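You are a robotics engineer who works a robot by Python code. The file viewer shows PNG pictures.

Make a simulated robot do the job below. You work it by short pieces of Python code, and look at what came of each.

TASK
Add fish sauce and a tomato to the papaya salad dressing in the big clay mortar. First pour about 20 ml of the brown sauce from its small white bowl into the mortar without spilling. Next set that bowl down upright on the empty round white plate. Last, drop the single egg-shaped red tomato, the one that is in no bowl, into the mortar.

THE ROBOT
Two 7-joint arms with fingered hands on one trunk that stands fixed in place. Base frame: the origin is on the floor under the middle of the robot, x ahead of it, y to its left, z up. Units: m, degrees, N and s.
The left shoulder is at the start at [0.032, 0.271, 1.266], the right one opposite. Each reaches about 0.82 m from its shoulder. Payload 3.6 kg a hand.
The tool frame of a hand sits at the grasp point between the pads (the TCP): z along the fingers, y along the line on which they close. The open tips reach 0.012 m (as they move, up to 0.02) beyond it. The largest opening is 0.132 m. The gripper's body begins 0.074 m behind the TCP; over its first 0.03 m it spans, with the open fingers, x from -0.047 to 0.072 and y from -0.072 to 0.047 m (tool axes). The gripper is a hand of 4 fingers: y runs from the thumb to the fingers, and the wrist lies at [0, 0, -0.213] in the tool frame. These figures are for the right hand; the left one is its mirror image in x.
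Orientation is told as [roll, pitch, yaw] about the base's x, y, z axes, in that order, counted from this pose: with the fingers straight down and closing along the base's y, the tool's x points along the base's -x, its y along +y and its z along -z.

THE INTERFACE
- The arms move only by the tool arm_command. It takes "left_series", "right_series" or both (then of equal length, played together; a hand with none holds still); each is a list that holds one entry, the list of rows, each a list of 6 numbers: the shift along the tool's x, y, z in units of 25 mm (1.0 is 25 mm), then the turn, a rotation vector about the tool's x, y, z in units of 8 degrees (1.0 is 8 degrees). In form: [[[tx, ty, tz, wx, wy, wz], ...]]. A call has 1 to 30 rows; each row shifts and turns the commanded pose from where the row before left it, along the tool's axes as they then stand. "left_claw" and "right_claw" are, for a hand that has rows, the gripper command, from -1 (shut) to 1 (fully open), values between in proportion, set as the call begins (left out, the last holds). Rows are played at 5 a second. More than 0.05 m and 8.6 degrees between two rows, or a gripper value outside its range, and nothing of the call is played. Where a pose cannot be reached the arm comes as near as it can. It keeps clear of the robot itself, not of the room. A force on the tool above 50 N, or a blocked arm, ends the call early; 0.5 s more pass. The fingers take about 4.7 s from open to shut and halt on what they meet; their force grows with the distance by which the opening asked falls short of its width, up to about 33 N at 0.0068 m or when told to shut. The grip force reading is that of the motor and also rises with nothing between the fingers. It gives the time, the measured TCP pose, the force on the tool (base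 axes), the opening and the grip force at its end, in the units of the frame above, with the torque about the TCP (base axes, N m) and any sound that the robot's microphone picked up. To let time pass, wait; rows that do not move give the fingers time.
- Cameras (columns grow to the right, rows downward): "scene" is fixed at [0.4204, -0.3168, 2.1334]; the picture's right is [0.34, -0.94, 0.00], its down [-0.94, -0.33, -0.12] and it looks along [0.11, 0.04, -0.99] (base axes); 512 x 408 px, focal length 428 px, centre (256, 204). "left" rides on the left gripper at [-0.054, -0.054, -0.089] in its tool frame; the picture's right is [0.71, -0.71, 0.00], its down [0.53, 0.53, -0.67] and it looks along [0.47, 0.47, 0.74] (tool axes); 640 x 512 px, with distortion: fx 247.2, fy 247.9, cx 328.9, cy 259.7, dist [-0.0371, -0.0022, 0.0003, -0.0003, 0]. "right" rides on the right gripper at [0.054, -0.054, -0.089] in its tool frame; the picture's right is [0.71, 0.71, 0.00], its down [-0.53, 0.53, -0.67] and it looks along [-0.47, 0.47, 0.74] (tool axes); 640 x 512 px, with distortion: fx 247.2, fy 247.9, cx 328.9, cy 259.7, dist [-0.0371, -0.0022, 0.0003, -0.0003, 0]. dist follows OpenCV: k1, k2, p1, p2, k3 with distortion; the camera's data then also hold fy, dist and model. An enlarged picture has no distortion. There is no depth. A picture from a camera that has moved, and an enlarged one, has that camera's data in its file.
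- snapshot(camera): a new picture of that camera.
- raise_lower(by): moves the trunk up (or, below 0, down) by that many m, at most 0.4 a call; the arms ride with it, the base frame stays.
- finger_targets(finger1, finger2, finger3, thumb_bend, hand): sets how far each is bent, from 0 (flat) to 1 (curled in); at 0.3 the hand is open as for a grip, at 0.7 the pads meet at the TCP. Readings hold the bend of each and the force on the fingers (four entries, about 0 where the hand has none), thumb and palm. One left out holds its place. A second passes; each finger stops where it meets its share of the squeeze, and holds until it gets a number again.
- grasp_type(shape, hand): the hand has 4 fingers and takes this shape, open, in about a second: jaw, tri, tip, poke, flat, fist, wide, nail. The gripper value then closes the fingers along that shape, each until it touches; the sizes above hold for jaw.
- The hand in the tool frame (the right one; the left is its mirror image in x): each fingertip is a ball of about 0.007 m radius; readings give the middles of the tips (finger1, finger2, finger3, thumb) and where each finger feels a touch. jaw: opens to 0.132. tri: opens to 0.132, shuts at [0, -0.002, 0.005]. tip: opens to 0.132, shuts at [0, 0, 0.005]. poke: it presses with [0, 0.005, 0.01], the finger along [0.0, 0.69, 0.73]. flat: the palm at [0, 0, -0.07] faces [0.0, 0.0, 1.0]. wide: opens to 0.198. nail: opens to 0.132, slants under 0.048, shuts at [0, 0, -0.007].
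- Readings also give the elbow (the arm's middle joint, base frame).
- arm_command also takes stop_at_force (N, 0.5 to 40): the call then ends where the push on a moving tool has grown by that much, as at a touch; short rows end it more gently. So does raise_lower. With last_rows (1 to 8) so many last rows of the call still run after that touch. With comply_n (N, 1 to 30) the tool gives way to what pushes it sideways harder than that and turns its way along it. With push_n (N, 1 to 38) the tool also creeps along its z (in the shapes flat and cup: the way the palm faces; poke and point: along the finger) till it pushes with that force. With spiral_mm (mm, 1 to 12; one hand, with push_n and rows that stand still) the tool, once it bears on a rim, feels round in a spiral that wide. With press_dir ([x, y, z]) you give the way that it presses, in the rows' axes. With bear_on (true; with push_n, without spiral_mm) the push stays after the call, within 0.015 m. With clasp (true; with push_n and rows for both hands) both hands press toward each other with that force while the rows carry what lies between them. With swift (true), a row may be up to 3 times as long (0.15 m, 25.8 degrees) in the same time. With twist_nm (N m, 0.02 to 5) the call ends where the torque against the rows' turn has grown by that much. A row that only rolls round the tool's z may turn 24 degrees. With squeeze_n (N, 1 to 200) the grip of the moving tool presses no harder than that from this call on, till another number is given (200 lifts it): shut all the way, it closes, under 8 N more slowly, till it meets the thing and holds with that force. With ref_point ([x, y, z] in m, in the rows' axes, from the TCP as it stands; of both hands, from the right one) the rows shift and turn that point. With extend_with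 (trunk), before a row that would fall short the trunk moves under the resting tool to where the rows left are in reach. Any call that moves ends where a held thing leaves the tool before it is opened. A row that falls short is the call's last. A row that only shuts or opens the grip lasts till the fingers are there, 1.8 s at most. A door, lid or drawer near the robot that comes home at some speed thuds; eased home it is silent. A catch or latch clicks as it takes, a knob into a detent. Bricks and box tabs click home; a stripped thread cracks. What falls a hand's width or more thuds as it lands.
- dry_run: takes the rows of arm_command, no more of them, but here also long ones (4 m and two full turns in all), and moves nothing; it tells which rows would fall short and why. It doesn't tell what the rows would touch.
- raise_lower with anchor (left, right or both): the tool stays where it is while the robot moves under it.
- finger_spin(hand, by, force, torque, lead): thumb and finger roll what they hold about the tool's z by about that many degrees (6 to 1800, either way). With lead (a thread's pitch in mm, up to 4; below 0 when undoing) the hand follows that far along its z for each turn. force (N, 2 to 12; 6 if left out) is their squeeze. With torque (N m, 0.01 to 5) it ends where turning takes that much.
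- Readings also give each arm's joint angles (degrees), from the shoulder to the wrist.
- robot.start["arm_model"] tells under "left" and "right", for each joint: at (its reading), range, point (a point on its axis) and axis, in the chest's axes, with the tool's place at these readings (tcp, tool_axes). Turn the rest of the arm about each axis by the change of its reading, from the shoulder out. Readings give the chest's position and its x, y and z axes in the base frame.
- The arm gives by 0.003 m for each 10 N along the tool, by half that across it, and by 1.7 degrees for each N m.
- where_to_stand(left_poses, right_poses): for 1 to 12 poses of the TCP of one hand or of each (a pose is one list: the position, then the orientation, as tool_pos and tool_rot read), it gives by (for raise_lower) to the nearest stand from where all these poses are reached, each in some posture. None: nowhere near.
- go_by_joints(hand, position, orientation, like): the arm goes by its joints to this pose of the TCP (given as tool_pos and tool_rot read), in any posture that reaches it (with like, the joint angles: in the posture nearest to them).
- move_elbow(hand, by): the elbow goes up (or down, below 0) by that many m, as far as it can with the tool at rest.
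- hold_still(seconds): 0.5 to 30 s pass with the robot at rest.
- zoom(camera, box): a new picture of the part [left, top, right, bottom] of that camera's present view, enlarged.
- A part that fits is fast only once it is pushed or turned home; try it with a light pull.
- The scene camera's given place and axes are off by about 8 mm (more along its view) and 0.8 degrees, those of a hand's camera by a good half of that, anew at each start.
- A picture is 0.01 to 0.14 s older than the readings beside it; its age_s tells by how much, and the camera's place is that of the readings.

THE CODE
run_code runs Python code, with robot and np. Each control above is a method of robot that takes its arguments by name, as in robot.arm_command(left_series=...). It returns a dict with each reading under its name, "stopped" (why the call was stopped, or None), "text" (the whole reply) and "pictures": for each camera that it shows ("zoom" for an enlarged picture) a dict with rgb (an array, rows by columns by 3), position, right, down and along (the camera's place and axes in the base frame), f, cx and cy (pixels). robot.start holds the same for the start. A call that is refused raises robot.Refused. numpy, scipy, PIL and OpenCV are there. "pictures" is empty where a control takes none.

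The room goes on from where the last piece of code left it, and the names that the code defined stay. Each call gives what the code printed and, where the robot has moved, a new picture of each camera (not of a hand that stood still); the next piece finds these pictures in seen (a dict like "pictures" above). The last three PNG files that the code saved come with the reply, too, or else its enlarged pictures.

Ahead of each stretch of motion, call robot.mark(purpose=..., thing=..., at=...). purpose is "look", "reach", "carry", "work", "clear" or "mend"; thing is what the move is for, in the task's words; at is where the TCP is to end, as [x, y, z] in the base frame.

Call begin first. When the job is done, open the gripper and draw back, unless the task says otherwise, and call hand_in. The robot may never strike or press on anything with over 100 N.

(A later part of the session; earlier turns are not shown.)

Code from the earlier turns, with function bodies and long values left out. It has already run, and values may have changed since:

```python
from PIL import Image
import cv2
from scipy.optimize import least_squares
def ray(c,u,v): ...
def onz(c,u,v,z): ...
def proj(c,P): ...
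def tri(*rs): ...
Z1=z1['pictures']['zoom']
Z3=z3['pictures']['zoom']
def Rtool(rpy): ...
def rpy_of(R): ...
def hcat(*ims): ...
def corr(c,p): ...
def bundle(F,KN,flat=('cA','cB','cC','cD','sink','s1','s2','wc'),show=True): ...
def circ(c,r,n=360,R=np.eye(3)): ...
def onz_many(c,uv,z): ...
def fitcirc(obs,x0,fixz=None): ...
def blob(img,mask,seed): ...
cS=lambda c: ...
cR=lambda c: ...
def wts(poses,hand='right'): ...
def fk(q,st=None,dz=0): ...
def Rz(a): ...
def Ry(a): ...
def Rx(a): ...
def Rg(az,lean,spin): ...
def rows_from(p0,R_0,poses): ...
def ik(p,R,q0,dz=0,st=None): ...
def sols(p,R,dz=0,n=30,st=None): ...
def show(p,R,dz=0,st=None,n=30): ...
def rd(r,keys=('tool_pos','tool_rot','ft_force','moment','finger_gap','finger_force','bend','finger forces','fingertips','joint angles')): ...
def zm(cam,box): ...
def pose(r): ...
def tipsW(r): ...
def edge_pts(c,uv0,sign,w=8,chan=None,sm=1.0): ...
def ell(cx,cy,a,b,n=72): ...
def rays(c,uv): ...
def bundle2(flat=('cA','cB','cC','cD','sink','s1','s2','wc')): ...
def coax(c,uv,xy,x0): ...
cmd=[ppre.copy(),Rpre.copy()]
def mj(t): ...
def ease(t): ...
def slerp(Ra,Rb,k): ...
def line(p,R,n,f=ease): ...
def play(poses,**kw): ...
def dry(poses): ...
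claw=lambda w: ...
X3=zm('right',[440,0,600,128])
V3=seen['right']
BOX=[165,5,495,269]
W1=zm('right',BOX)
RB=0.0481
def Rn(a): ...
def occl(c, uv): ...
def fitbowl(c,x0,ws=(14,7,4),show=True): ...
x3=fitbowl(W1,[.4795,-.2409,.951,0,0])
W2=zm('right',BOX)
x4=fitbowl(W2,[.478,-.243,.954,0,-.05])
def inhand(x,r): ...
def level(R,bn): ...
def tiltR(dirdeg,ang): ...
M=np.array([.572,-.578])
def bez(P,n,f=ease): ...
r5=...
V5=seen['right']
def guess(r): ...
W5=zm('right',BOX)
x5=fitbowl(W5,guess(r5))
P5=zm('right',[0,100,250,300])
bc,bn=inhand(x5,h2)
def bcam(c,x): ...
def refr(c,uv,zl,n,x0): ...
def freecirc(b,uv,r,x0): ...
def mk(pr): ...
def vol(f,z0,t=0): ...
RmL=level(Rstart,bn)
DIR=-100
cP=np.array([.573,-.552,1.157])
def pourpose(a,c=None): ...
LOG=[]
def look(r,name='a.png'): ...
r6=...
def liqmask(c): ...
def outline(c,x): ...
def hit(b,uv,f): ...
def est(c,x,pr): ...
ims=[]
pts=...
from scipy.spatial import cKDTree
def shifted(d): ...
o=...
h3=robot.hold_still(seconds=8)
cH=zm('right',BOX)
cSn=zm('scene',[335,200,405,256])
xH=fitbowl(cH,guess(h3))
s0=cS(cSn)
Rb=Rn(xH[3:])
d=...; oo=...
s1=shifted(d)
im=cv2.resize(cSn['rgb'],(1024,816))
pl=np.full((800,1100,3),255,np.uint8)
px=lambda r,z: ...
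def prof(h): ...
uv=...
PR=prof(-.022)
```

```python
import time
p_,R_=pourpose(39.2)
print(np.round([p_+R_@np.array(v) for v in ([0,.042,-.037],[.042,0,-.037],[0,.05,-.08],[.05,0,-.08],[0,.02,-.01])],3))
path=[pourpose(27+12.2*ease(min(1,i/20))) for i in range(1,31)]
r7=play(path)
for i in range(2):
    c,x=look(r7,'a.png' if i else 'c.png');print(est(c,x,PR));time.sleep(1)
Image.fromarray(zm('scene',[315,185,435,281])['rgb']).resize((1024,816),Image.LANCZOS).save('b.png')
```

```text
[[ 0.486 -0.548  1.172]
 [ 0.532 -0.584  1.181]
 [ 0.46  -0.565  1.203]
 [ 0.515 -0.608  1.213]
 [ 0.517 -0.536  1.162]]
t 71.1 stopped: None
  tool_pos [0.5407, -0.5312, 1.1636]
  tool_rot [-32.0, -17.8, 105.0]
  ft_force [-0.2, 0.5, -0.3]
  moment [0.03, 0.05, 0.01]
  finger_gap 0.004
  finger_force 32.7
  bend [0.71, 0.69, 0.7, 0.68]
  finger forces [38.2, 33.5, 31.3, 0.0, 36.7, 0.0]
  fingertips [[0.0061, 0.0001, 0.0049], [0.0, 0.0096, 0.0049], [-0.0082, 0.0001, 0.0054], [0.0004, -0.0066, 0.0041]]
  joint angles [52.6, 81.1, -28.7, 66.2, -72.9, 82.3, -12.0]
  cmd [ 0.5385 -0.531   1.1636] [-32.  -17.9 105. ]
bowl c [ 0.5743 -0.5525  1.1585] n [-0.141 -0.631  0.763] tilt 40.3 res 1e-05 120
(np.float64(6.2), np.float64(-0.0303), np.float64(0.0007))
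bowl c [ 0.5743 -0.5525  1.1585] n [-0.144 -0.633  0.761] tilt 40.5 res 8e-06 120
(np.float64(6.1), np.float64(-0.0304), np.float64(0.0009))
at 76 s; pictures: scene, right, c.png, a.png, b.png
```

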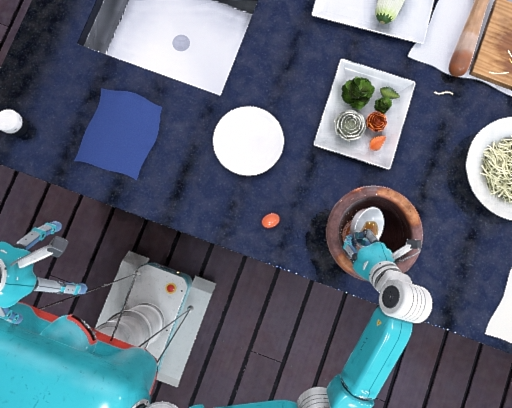

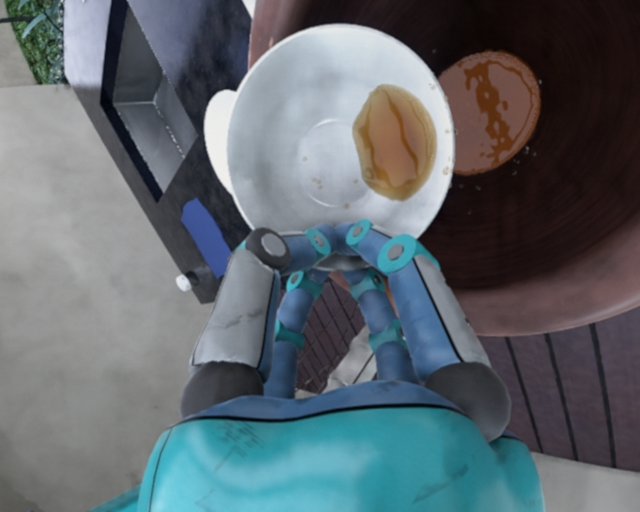

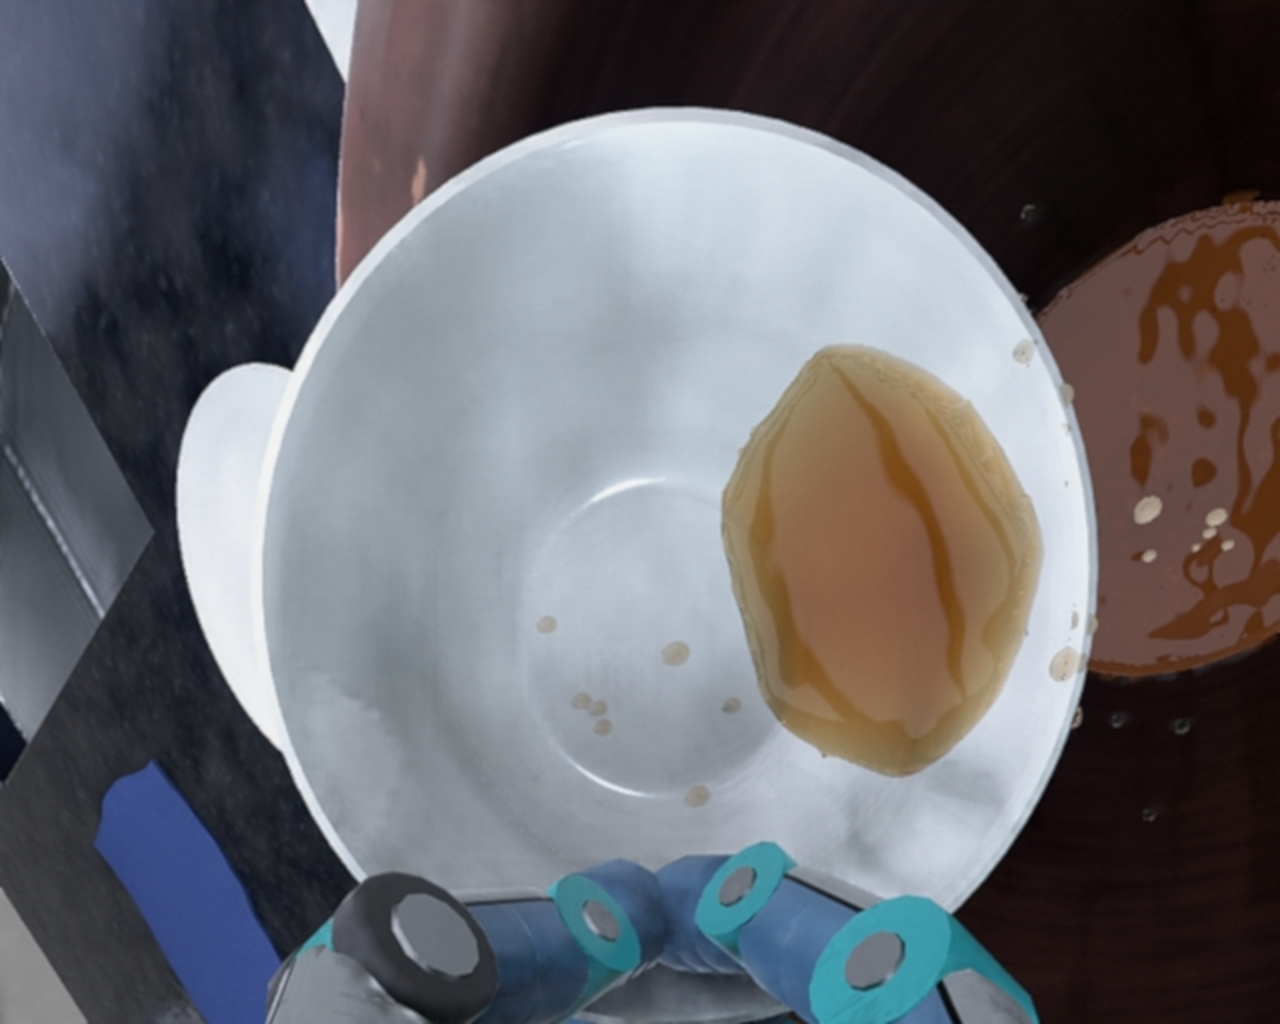

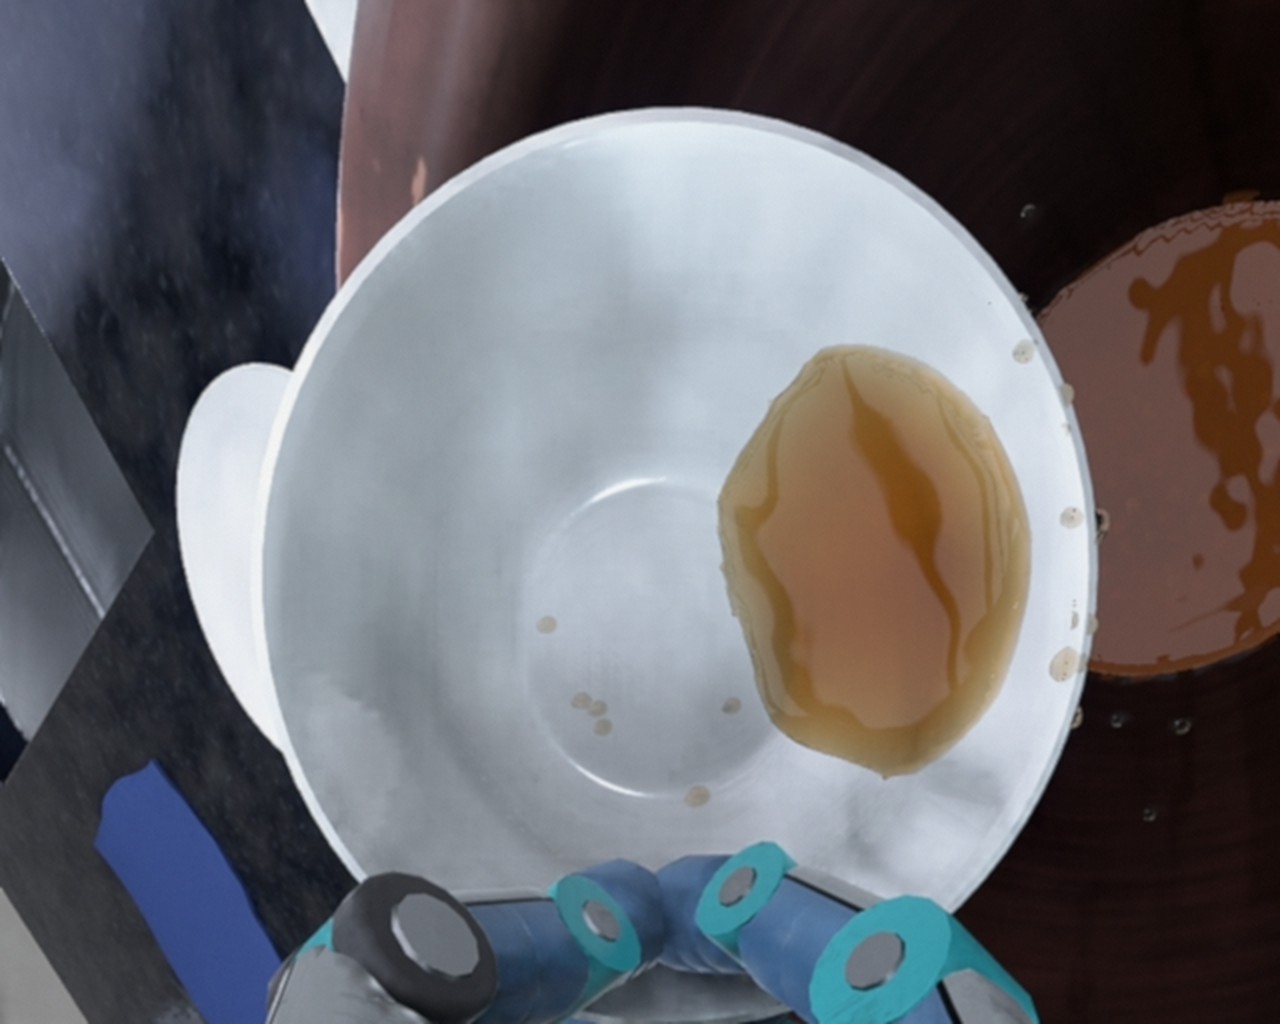

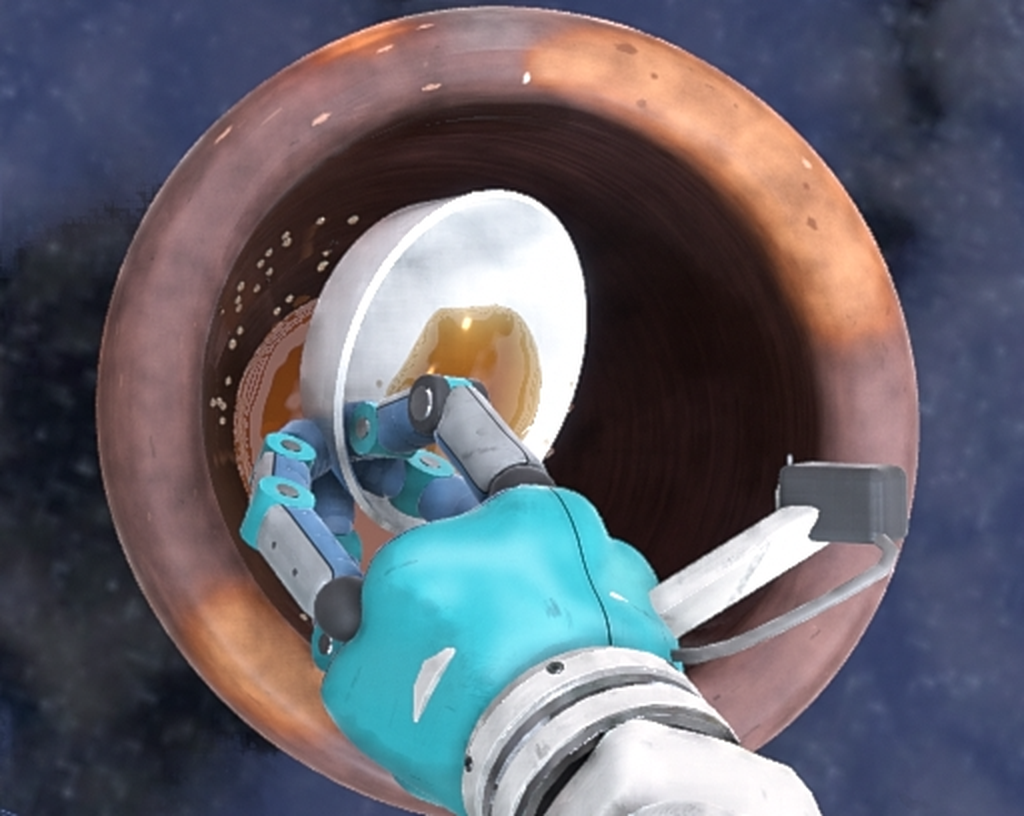

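```python
bc2,bn2=inhand(x,r7);print(bc,bn,bc2,bn2)
cU=np.array([.575,-.552,1.192]);RmL2=level(RmL,bn2)
path=[]
for i in range(1,15):
    k=ease(i/14);R=tiltR(DIR,39.2*(1-k))@slerp(RmL,RmL2,k);path.append((cP+k*(cU-cP)-R@bc,R))
r8=play(path);time.sleep(1)
c,x=look(r8,'c.png');print(est(c,x,PR))
h4=robot.hold_still(seconds=12);print(h4['right_mean force'])
c8,x8=look(h4);print(est(c8,x8,PR))
```

```text
[ 0.02986374 -0.02508382  0.01242613] [ 0.30672823 -0.25656761 -0.9165647 ] [ 0.02945148 -0.024983    0.01076439] [ 0.31418269 -0.22031044 -0.92344602]
t 81.7 stopped: None
  tool_pos [0.5416, -0.5303, 1.1883]
  tool_rot [-13.4, 18.5, 105.4]
  ft_force [0.0, 0.3, -0.5]
  moment [0.0, 0.02, -0.04]
  finger_gap 0.004
  finger_force 33.4
  bend [0.71, 0.69, 0.7, 0.68]
  finger forces [39.4, 33.7, 32.2, 0.1, 36.6, 0.0]
  fingertips [[0.0061, 0.0001, 0.0049], [0.0, 0.0096, 0.0049], [-0.0082, 0.0001, 0.0054], [0.0004, -0.0066, 0.0041]]
  joint angles [71.7, 77.7, -45.7, 79.0, -106.4, 96.9, -3.7]
  cmd [ 0.5405 -0.5302  1.1886] [-13.4  18.3 105.7]
bowl c [ 0.5768 -0.5517  1.193 ] n [0.028 0.022 0.999] tilt 2.0 res 4e-06 121
(np.float64(1.8), np.float64(-0.0264), np.float64(0.0006))
[0.06, 0.04, -0.99]
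bowl c [ 0.5768 -0.5517  1.1931] n [0.027 0.021 0.999] tilt 2.0 res 2e-06 121
(np.float64(1.7), np.float64(-0.0265), np.float64(0.0006))
at 97 s; pictures: scene, right, c.png, a.png
```

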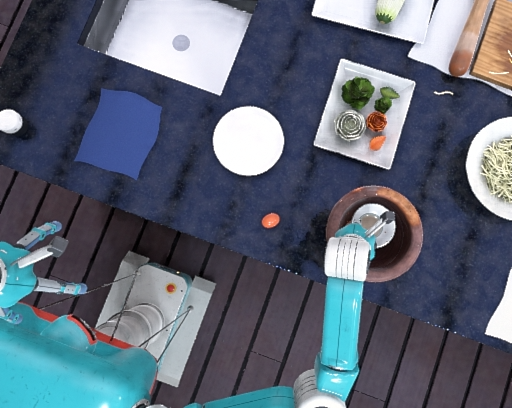

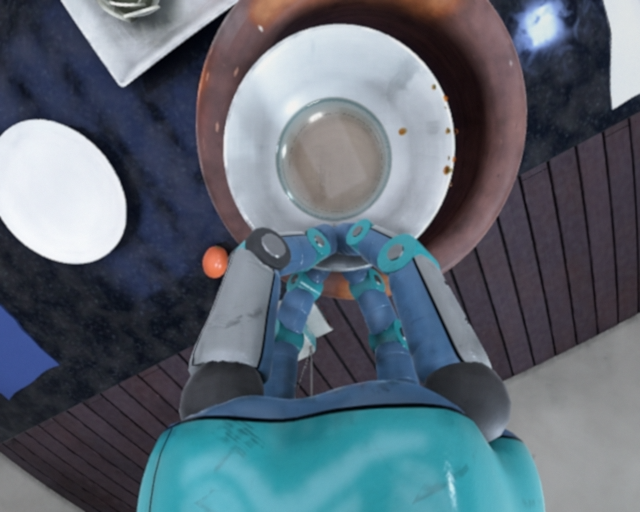

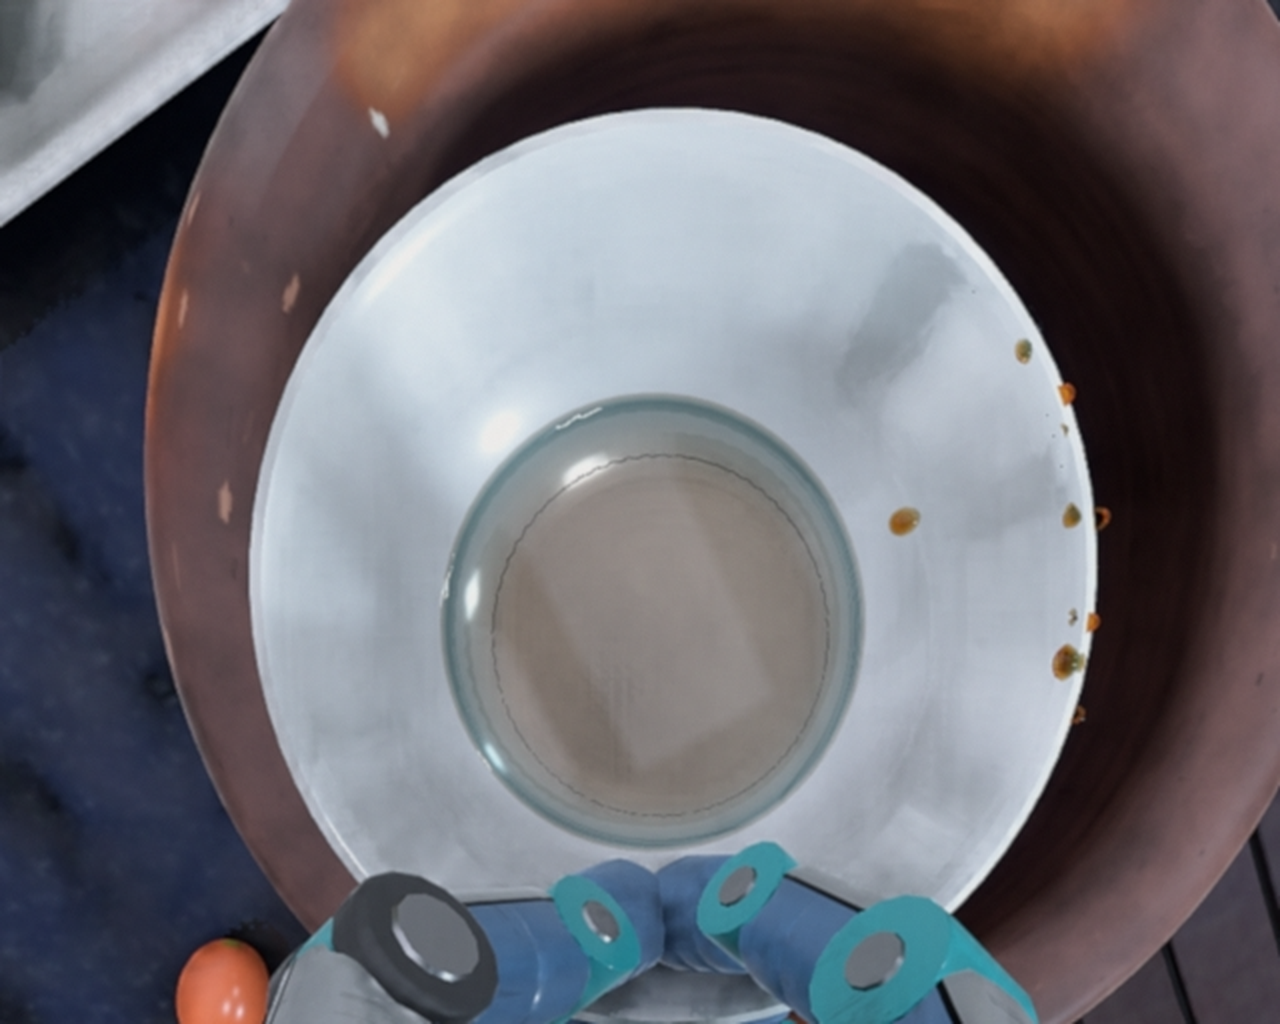

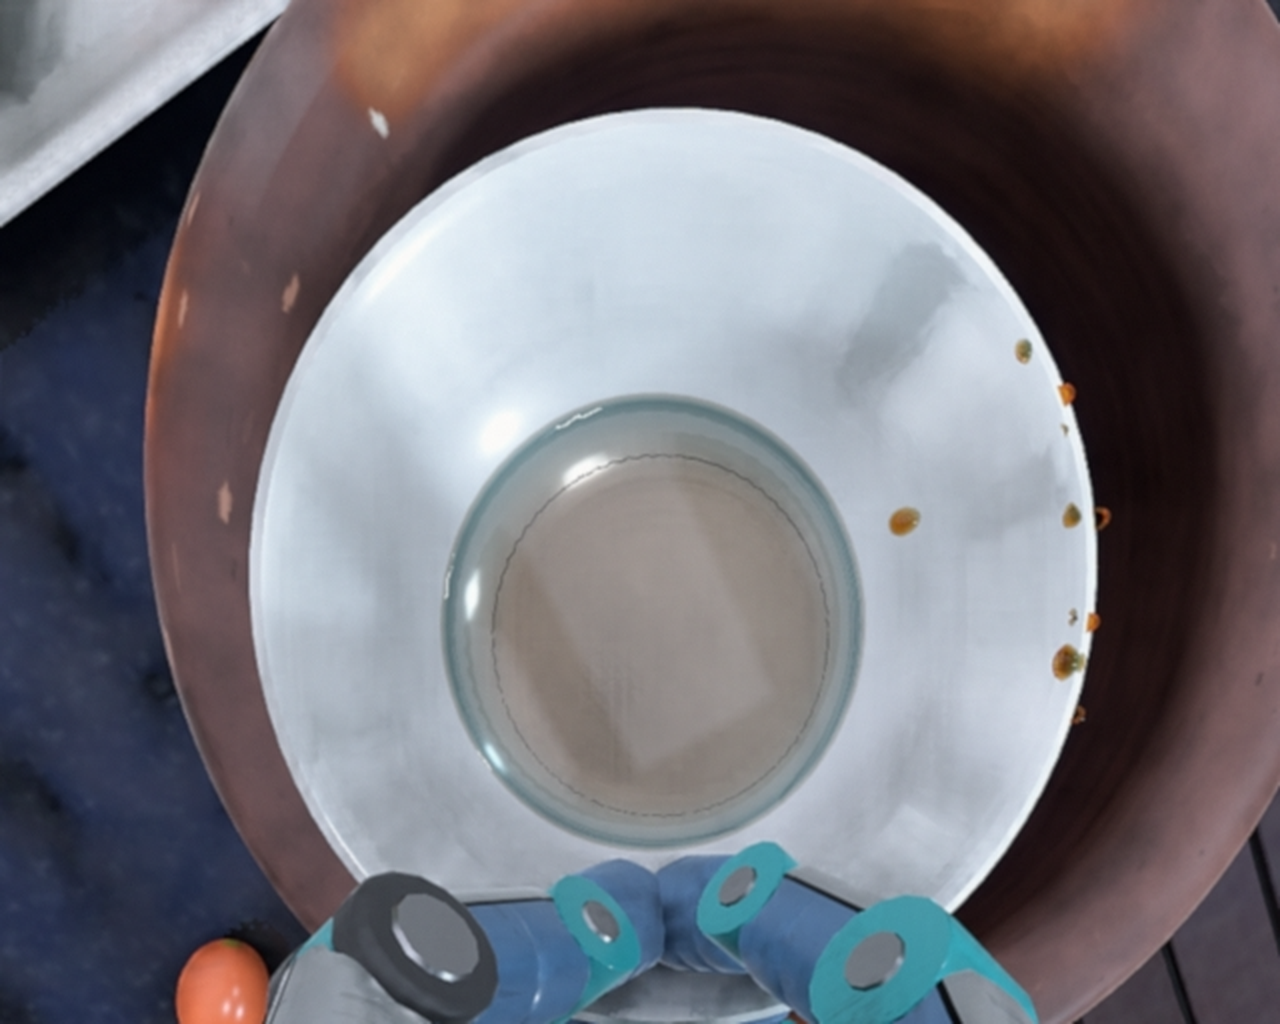

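```python
def ell2(c,cx,cy,a,b,sign,w=6):
    uv=edge_pts(c,ell(cx,cy,a,b,120),sign,w=w);return uv
e8=ell2(c8,326,310.5,106,114,1);j8=ell2(c8,331,317.5,84.5,90,0,4)
cc=cR(c8);ru=edge_pts(c8,proj(cc,circ(x8[:3],RB,180,Rn(x8[3:]))),-1,w=4);ru=ru[~occl(c8,ru)]
def circres(cc,uv,c,n,r):
    D=rays(cc,uv);W=cc['position']+D*(((c-cc['position'])@n)/(D@n))[:,None];return np.linalg.norm(W-c,axis=1)-r
for dep in (.023,.025,.027):
    def f_(x):
        n=Rn(x[3:5])[:,2];return np.r_[circres(cc,ru,x[:3],n,RB),circres(cc,j8,x[:3]-dep*n,n,x[5])]
    o8=least_squares(f_,np.r_[x8,.024],loss='cauchy',f_scale=1e-4,x_scale=[.001]*3+[.02]*2+[.001]);print(dep,np.round(o8.x,4),Rn(o8.x[3:5])[:,2].round(3),np.median(np.abs(o8.fun)),inhand(o8.x[:5],h4))
    if dep==.025:x8b=o8.x[:5]
print(inhand(x8,h4))
b=bcam(c8,x8b);print(coax(b,e8,[0,0],[-.02,.03]),b['position'])
e1=edge_pts(W1,proj(bcam(W1,x3),circ([0,0,-.0157],.0376,90)),1,w=6);e1=e1[e1[:,1]<370]
for h in (-.020,-.022):
    f=mk(prof(h));W=hit(b,e8,f);W0=hit(bcam(W1,x3),e1,f)
    A=np.c_[W[:,:2],np.ones(len(W))];k=np.linalg.lstsq(A,W[:,2],rcond=None)[0]
    print(h,'plane',k.round(4),'r',np.hypot(W[:,0],W[:,1]).mean().round(4),'left',round(vol(f,k[2]),1),'start',round(vol(f,np.median(W0[:,2])),1),'| 1 mm meniscus:',round(vol(f,k[2]-.001),1),round(vol(f,np.median(W0[:,2])-.001),1))
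```

```text
0.023 [ 0.5754 -0.552   1.1936  0.007  -0.0398  0.0232] [-0.04  -0.007  0.999] 6.953978736619348e-05 (array([ 0.03037831, -0.02471962,  0.01054381]), array([ 0.31162492, -0.18091967, -0.93282259]))
0.025 [ 0.5757 -0.5519  1.1934 -0.0041 -0.0238  0.0236] [-0.024  0.004  1.   ] 5.294005577620442e-05 (array([ 0.03030644, -0.02503409,  0.01075976]), array([ 0.30569106, -0.19935722, -0.93102614]))
0.027 [ 0.576  -0.5517  1.1933 -0.0165 -0.0113  0.024 ] [-0.011  0.017  1.   ] 4.608739652775529e-05 (array([ 0.03014774, -0.02532784,  0.01097789]), array([ 0.29760524, -0.21495018, -0.93017608]))
(array([ 0.03028232, -0.02606647,  0.01139026]), array([ 0.30279992, -0.25133697, -0.91931602]))
(array([-0.0331,  0.0314]), 0.00061) [0.0069434  0.01245977 0.10836786]
-0.02 plane [ 0.0245  0.0134 -0.0213] r 0.0289 left 8.1 start 29.4 | 1 mm meniscus: 5.6 25.1
-0.022 plane [ 0.0224  0.0096 -0.0235] r 0.0293 left 8.4 start 31.1 | 1 mm meniscus: 5.9 26.6
at 97 s; pictures: none, as the robot has not moved
```

```python
c7,x7=LOG[-3];cc=cR(c7);ru=edge_pts(c7,proj(cc,circ(x7[:3],RB,180,Rn(x7[3:]))),-1,w=4);ru=ru[~occl(c7,ru)]
fl=np.array([(525,620),(640,481),(592,498),(575,770),(610,787),(650,795),(745,765),(535,700),(540,560)])/2
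for dep in (.025,.0275):
    def f_(x):
        n=Rn(x[3:5])[:,2];return np.r_[circres(cc,ru,x[:3],n,RB),3*circres(cc,fl,x[:3]-dep*n,n,x[5])]
    o8=least_squares(f_,np.r_[x7,.022],loss='soft_l1',f_scale=3e-4,x_scale=[.001]*3+[.02]*2+[.001]);print(dep,o8.x[5],inhand(o8.x[:5],r7))
for (c_,x_),r_ in zip(LOG,[r6]*4+[r7]*2+[r8,h4]):print(np.round(inhand(x_,r_),4).tolist())
bn=np.array([.305,-.245,-.920]);bn/=np.linalg.norm(bn);bc=np.array([.030,-.0255,.0115])
Rp=level(Rz(36)@RmL,bn);print(Rp[:,2],Rp@bc)
cPl=np.array([.722,-.206,.985])
Cs,ks=bez([cmd[0]+cmd[1]@bc,[.58,-.30,1.215],[.66,-.215,1.13],cPl],26)
path=[]
for i,(c,k) in enumerate(zip(Cs,ks)):
    Rk=slerp(cmd[1],Rp,k);path.append((c-Rk@bc,Rk))
print(min((c[2]-.036-1.133) for c in Cs if np.linalg.norm(c[:2]-M)<.114+.06))
dry(path+[(path[-1][0]-[0,0,.03],Rp)])
```

```text
0.025 0.02061812443700492 (array([ 0.02916014, -0.02480269,  0.01060725]), array([ 0.30197141, -0.21111599, -0.92964687]))
0.0275 0.021064694231158934 (array([ 0.02881619, -0.02524999,  0.01087506]), array([ 0.28584022, -0.23322785, -0.92946228]))
[[0.0317, -0.0261, 0.0112], [0.3068, -0.2347, -0.9224]]
[[0.0316, -0.026, 0.011], [0.3084, -0.2289, -0.9233]]
[[0.0316, -0.026, 0.011], [0.3103, -0.229, -0.9227]]
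[[0.0316, -0.026, 0.011], [0.3096, -0.2294, -0.9228]]
[[0.0294, -0.0251, 0.0108], [0.3123, -0.2238, -0.9232]]
[[0.0295, -0.025, 0.0108], [0.3142, -0.2203, -0.9234]]
[[0.0299, -0.0263, 0.0115], [0.3042, -0.2524, -0.9186]]
[[0.0303, -0.0261, 0.0114], [0.3028, -0.2513, -0.9193]]
[ 0.39098859  0.01619095 -0.9202531 ] [0.04063951 0.00277658 0.00481883]
0.024144734098258347
every row is in reach
right fingertips at the last pose, as now bent (base frame): [[0.687, -0.211, 0.947], [0.679, -0.216, 0.944], [0.678, -0.204, 0.943], [0.686, -0.204, 0.948]]
at 100 s; pictures: scene
```

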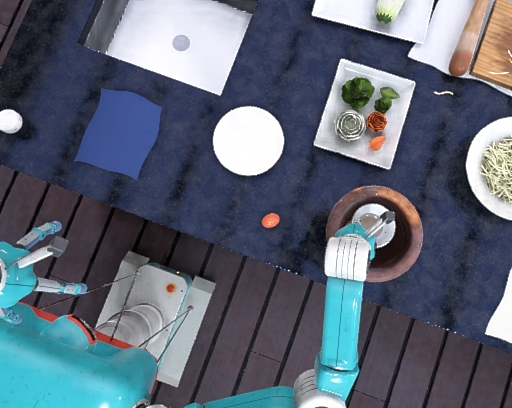

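```python
bn=np.array([.303,-.238,-.922]);bn/=np.linalg.norm(bn)
Rp=level(Rz(37)@RmL,bn);cPl=np.array([.722,-.206,.974])
Cs,ks=bez([cmd[0]+cmd[1]@bc,[.58,-.30,1.215],[.70,-.208,1.11],cPl],26)
path=[]
for i,(c,k) in enumerate(zip(Cs,ks)):
    Rk=slerp(cmd[1],Rp,k);path.append((c-Rk@bc,Rk))
print(min((c[2]-.036-1.133) for c in Cs if np.linalg.norm(c[:2]-M)<.114+.06))
t=robot.dry_run(right_series=[rows_from(cmd[0],cmd[1],path+[(path[-1][0]-[0,0,.022],Rp)])])['text'];print(t)
if t.startswith('every'):
    robot.mark(purpose='carry',thing='small white bowl onto the empty round white plate',at=(path[-1][0]-[0,0,.017]).tolist())
    r9=play(path);c9,x9=look(r9);print(r9['chest position'])
    Image.fromarray(zm('scene',[190,95,310,191])['rgb']).resize((1024,816),Image.LANCZOS).save('b.png')
```

```text
0.02278914789574915
every row is in reach
right fingertips at the last pose, as now bent (base frame): [[0.687, -0.212, 0.944], [0.679, -0.216, 0.941], [0.678, -0.204, 0.94], [0.687, -0.204, 0.945]]
t 108.2 stopped: None
  tool_pos [0.6818, -0.2101, 0.9688]
  tool_rot [-14.7, 17.6, 142.3]
  ft_force [0.4, -0.4, -1.0]
  moment [-0.03, 0.06, 0.01]
  finger_gap 0.004
  finger_force 33.1
  bend [0.71, 0.69, 0.7, 0.68]
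  finger forces [39.4, 33.9, 31.7, 0.1, 36.5, 0.1]
  fingertips [[0.0061, 0.0001, 0.0049], [0.0, 0.0096, 0.0049], [-0.0082, 0.0001, 0.0054], [0.0004, -0.0066, 0.0041]]
  joint angles [72.8, 30.4, -60.0, 51.5, -116.9, 69.0, -19.7]
  cmd [ 0.6814 -0.2095  0.9694] [-14.5  17.7 142.4]
bowl c [ 0.7231 -0.2074  0.9715] n [ 0.054 -0.027  0.998] tilt 3.5 res 0.000139 122
[0.0034, 0.0, 1.228]
at 111 s; pictures: scene, right, a.png, b.png
```

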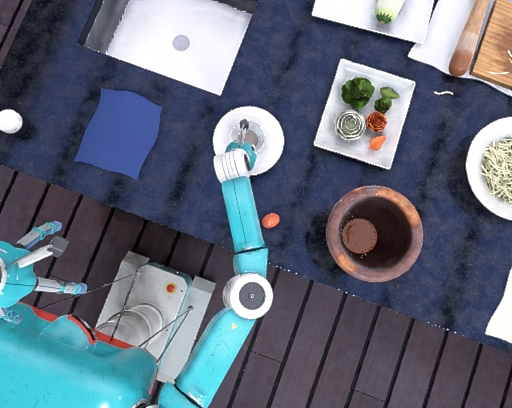

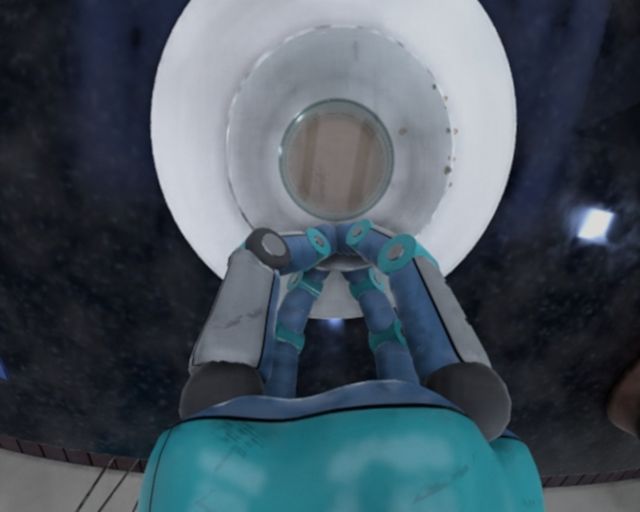

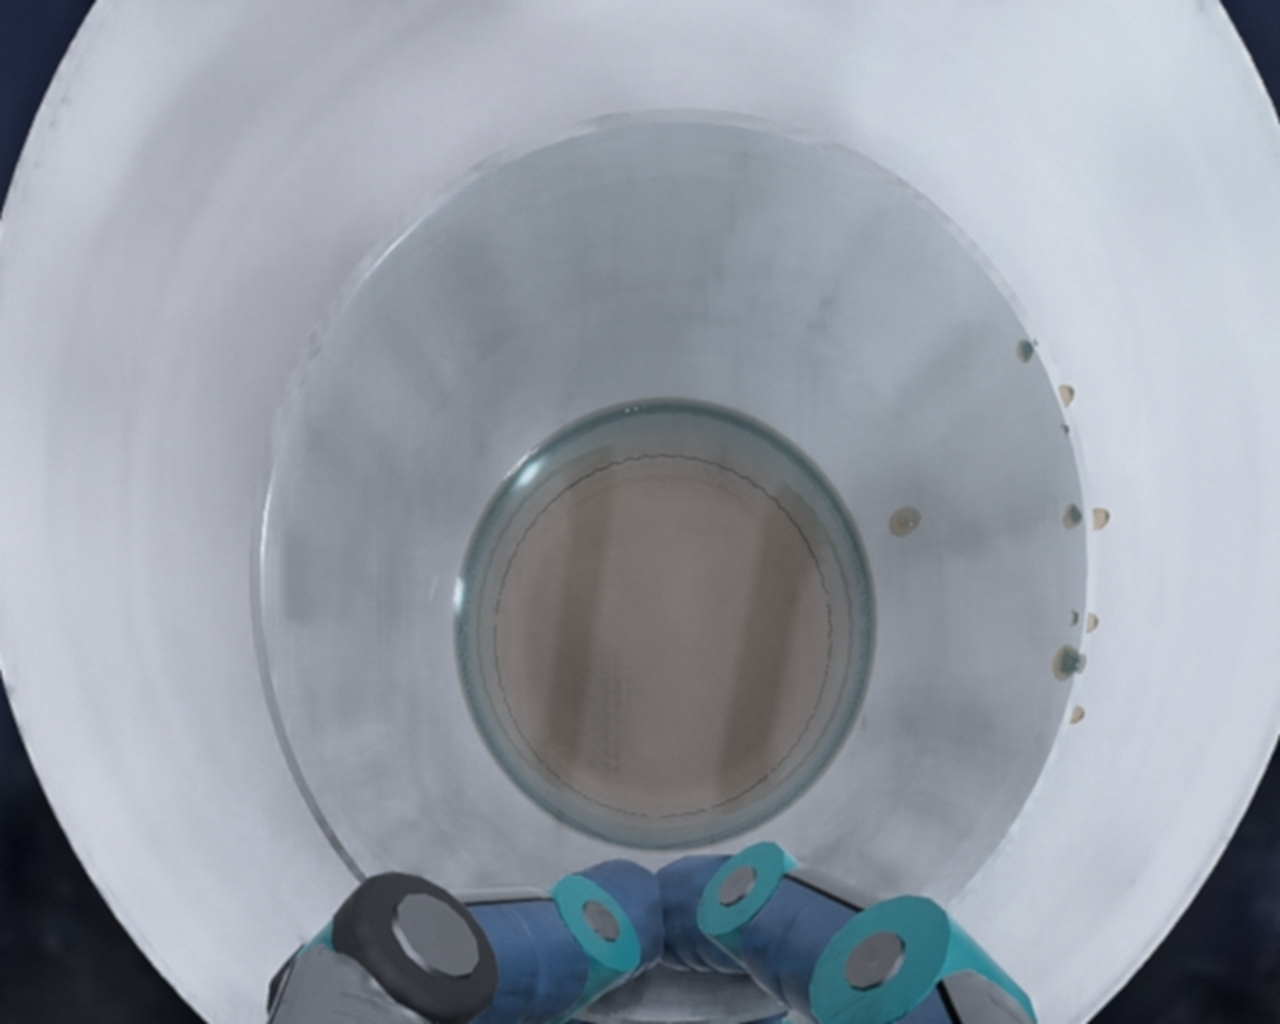

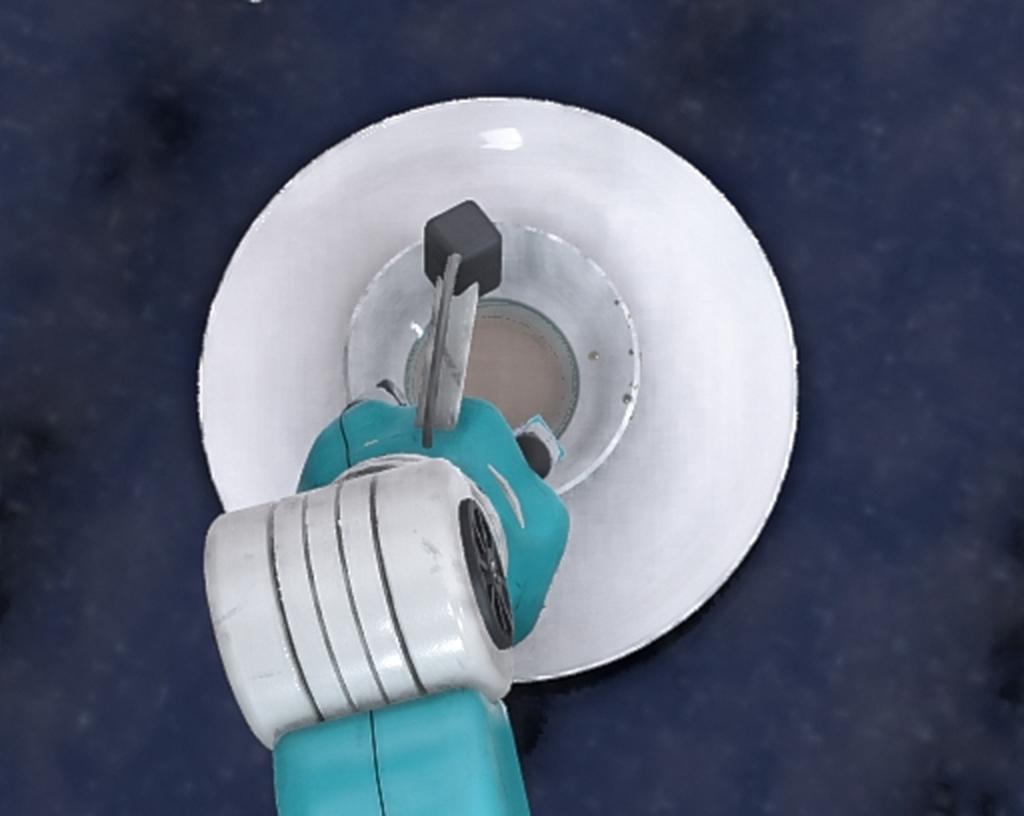

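```python
r10=play([(cmd[0]-[0,0,.0015*i],Rp) for i in range(1,17)],stop_at_force=2.5)
print([l for l in r10['text'].split('\n') if not l.startswith(('left','right_'))])
```

```text
t 116.3 stopped: stopped in row 13 (right hand): the force on the tool changed by as much as was asked; the commanded pose now lies on the row's line, as far along as the tool got
  tool_pos [0.6809, -0.2105, 0.954]
  tool_rot [-14.7, 17.7, 142.3]
  ft_force [0.0, 0.4, 0.1]
  moment [-0.01, -0.01, 0.01]
  finger_gap 0.004
  finger_force 33.0
  bend [0.71, 0.69, 0.7, 0.68]
  finger forces [40.4, 34.2, 31.4, 0.0, 36.5, 0.0]
  fingertips [[0.0061, 0.0001, 0.0049], [0.0, 0.0096, 0.0049], [-0.0082, 0.0001, 0.0054], [0.0004, -0.0066, 0.0041]]
  joint angles [71.7, 29.7, -60.6, 50.7, -117.4, 67.4, -19.8]
  cmd [ 0.6809 -0.2105  0.954 ] [-14.7  17.7 142.3]
['clock: 116.3', "right joints allow a turn about the tool's z of: [210.0, -150.0]", 'trunk travel left (down, up): [-0.506, 0.17]', 'chest position: [0.0032, -0.0001, 1.2279]', 'chest axes: [[0.9999, 0.0, -0.01], [0.0, 1.0, 0.0], [0.01, 0.0, 0.9999]]', "stopped in row 13 (right hand): the force on the tool changed by as much as was asked; the commanded pose now lies on the row's line, as far along as the tool got"]
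at 116 s; pictures: scene, right
```

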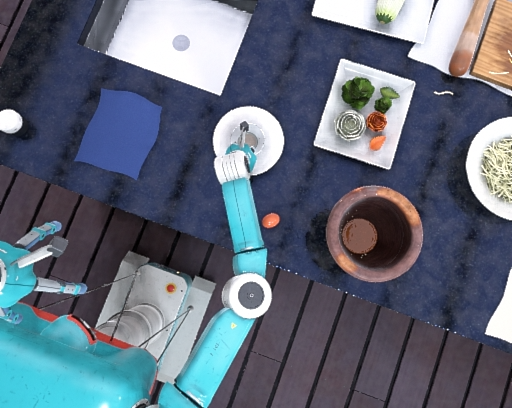

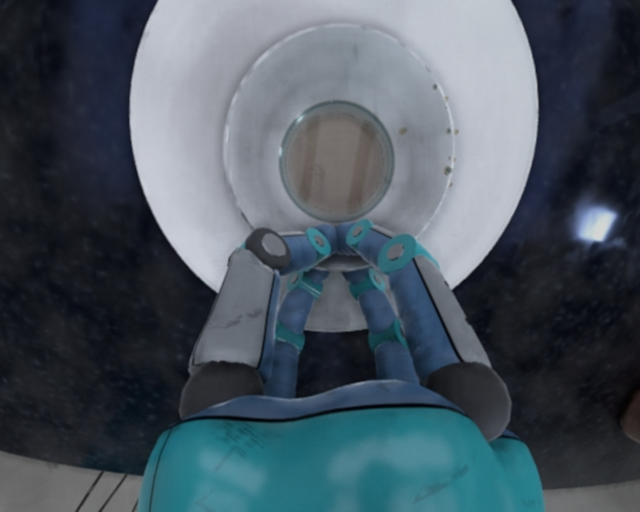

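```python
def tomc(c,seed):
    im=c['rgb'].astype(int);return blob(im,(im[...,0]-im[...,2]>35)&(im[...,0]>70),seed)
obsT=[(cS(Z1),tomc(Z1,(375,160))[::6]),(cR(X3),tomc(X3,(300,250))[::20]),(cR(V3),tomc(V3,(560,55))[::6])]
u5=tomc(P5,(565,415));obsT.append((cR(P5),u5[u5[:,0]<582][::5]))
u3=tomc(Z3,(150,200));obsT.append((cR(Z3),u3[u3[:,0]>110][::6]))
def fitT(obsT,x0):
    DD=[(c['position'],rays(c,uv)) for c,uv in obsT]
    def f(x):
        A=np.diag([1/x[4],1/x[5],1/x[5]])@Rz(x[3]).T;r=[]
        for o_,D in DD:
            o2=A@(o_-x[:3]);D2=D@A.T;D2/=np.linalg.norm(D2,axis=1)[:,None];r.append((np.linalg.norm(np.cross(o2,D2),axis=1)-1)*x[5])
        return np.concatenate(r)
    o_=least_squares(f,x0,x_scale=[.001]*3+[2,.001,.001]);return o_.x,o_.fun.std()
T,e=fitT(obsT,[.535,-.343,.934,-43,.026,.018]);print(T.round(4),e)
Rt=Rg(T[3]+45,4,135);pT=T[:3]+[0,0,.002]
pPre=pT+[-.003,0,.06]
back=-cmd[1][:,2]
Cs,ks=bez([cmd[0],cmd[0]+.10*back,[.545,-.335,1.06],pPre],18)
pathT=[(c,slerp(cmd[1],Rt,ease(max(0,(k-.12)/.88)))) for c,k in zip(Cs,ks)]
print(np.round(Cs[:7],3))
dry(pathT+[(pT,Rt)])
```

```text
[ 5.34400e-01 -3.43200e-01  9.35600e-01 -4.29408e+01  2.51000e-02
  1.77000e-02] 0.0005415690764599617
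[[ 0.68  -0.211  0.956]
 [ 0.678 -0.211  0.961]
 [ 0.674 -0.212  0.969]
 [ 0.667 -0.215  0.98 ]
 [ 0.659 -0.219  0.992]
 [ 0.648 -0.227  1.004]
 [ 0.636 -0.237  1.015]]
every row is in reach
right fingertips at the last pose, as now bent (base frame): [[0.539, -0.345, 0.933], [0.529, -0.348, 0.932], [0.529, -0.336, 0.932], [0.539, -0.337, 0.934]]
at 119 s; pictures: scene
```

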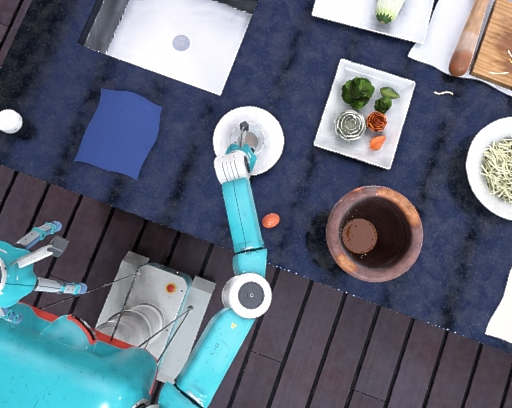

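```python
robot.mark(purpose='clear',thing='small white bowl',at=(cmd[0]+.03*back).tolist())
r11=play([(cmd[0],cmd[1])],right_claw=claw(.034))
if r11['right_finger_gap']>.025:
    robot.mark(purpose='reach',thing='egg-shaped red tomato',at=pT.tolist())
    r12=play(pathT,right_claw=claw(.078))
    Image.fromarray(zm('scene',[190,95,310,191])['rgb']).resize((1024,816),Image.LANCZOS).save('b.png')
```

```text
t 120.8 stopped: None
  tool_pos [0.683, -0.2097, 0.9523]
  tool_rot [-14.4, 17.5, 142.3]
  ft_force [-0.8, -0.5, 0.0]
  moment [0.01, 0.02, 0.01]
  finger_gap 0.0335
  finger_force 0.1
  bend [0.6, 0.59, 0.59, 0.6]
  finger forces [0.1, 0.1, 0.0, 0.1, 0.0, 0.0]
  fingertips [[0.024, -0.0006, 0.0059], [0.0001, 0.0238, 0.0056], [-0.0237, 0.0, 0.0045], [0.0003, -0.024, 0.0047]]
  joint angles [72.0, 29.2, -60.6, 49.5, -117.0, 67.7, -20.4]
  cmd [ 0.6809 -0.2105  0.954 ] [-14.7  17.7 142.3]
t 124.9 stopped: None
  tool_pos [0.5318, -0.3412, 0.9978]
  tool_rot [-2.5, 3.1, 137.1]
  ft_force [0.4, 0.2, 0.5]
  moment [-0.04, -0.01, 0.04]
  finger_gap 0.0771
  finger_force 0.0
  bend [0.47, 0.47, 0.47, 0.47]
  finger forces [0.0, 0.1, 0.0, 0.0, 0.0, 0.1]
  fingertips [[0.0443, 0.0003, 0.0041], [-0.0003, 0.0441, 0.0052], [-0.0447, -0.0005, 0.005], [-0.0002, -0.0458, 0.0059]]
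  joint angles [63.2, 59.0, -55.2, 85.1, -100.3, 89.8, -10.6]
  cmd [ 0.5314 -0.3432  0.9976] [ -2.8   2.8 137. ]
at 125 s; pictures: scene, right, b.png
```

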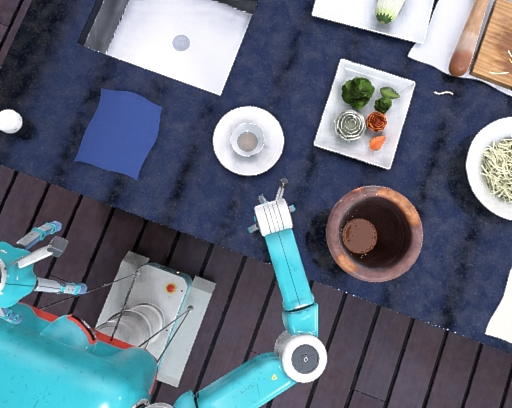

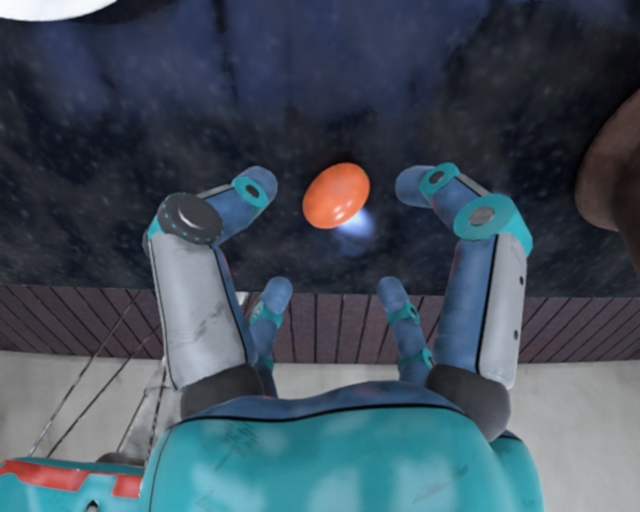

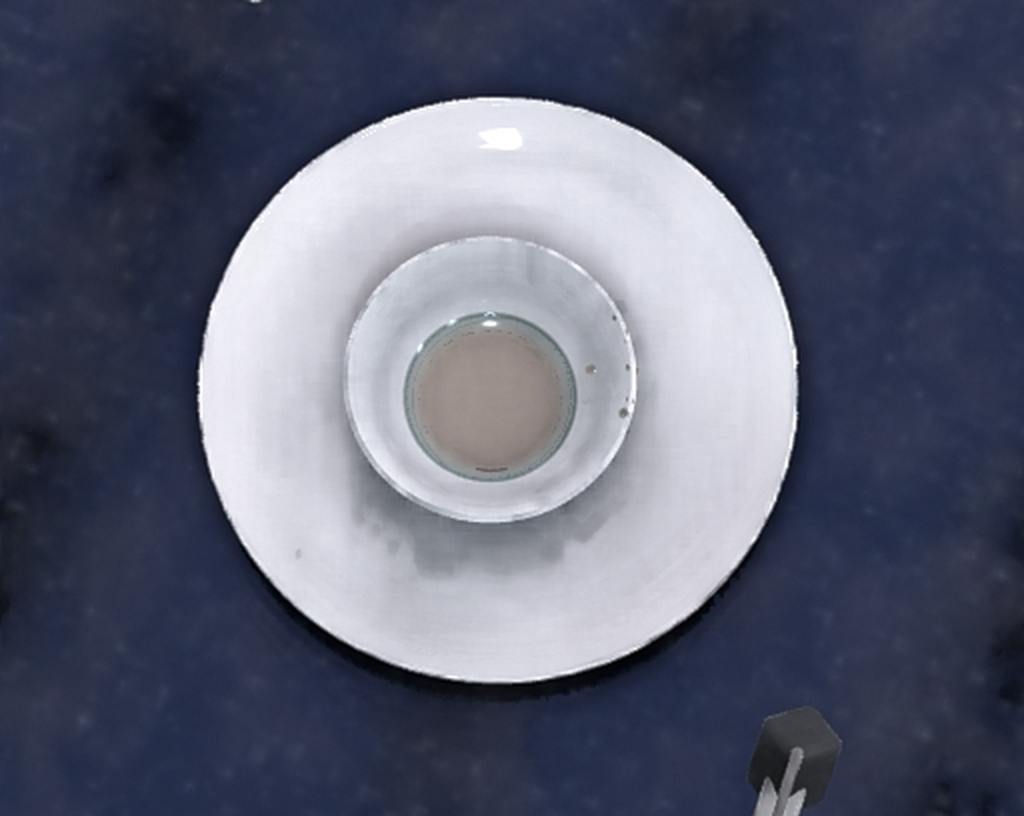

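```python
Tz=zm('right',[286,155,386,235]);obsT.append((cR(Tz),tomc(Tz,(340,200))[::14]))
T2,e=fitT(obsT,T);print(T2.round(4),e)
if np.linalg.norm(T2[:3]-T[:3])<.005 and e<.0015:
    pT=T2[:3]+[0,-.001,.0025]
    r13=play(line(pT,Rt,8),right_claw=claw(.066))
    if r13['stopped'] is None and abs(r13['right_ft_force'][2])<3:
        r14=play([(pT,Rt)]*2,right_claw=-1,squeeze_n=5);print(r14.get('right_touch'),r14.get('right_mean force'))
```

```text
[ 5.3430e-01 -3.4360e-01  9.3610e-01 -4.4206e+01  2.5400e-02  1.7800e-02] 0.0006629733260546773
t 129.8 stopped: None
  tool_pos [0.5344, -0.3434, 0.9395]
  tool_rot [-2.5, 3.0, 137.2]
  ft_force [-0.8, -0.8, 0.1]
  moment [-0.01, 0.01, 0.0]
  finger_gap 0.0655
  finger_force 0.1
  bend [0.5, 0.5, 0.5, 0.51]
  finger forces [0.0, 0.1, 0.0, 0.0, 0.0, 0.0]
  fingertips [[0.0399, 0.0002, 0.0049], [0.0002, 0.04, 0.0051], [-0.0397, -0.0003, 0.0051], [-0.001, -0.0389, 0.0058]]
  joint angles [58.8, 56.2, -57.5, 82.1, -104.0, 83.9, -11.8]
  cmd [ 0.5343 -0.3446  0.9386] [ -2.8   2.8 137. ]
t 132.0 stopped: None
  tool_pos [0.5343, -0.3436, 0.9396]
  tool_rot [-2.5, 3.0, 137.2]
  ft_force [0.9, 0.5, 0.3]
  moment [0.0, 0.0, 0.01]
  finger_gap 0.0338
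  finger_force 3.9
  bend [0.57, 0.6, 0.57, 0.62]
  finger forces [3.7, 3.9, 3.5, 0.0, 4.3, 0.0]
  fingertips [[0.0284, -0.0004, 0.005], [0.0, 0.0227, 0.0047], [-0.0286, 0.0011, 0.0046], [-0.0003, -0.0187, 0.0045]]
  joint angles [58.8, 56.2, -57.5, 82.1, -103.9, 83.9, -11.8]
  cmd [ 0.5343 -0.3446  0.9386] [ -2.8   2.8 137. ]
[[0.0245, 0.0003, 0.0044], [-0.0005, 0.0178, 0.0037], [-0.0239, -0.0003, 0.0035], [0.0005, -0.0147, 0.0042]] [0.13, 0.02, 0.07]
at 132 s; pictures: scene, right, 203_zoom.png
```

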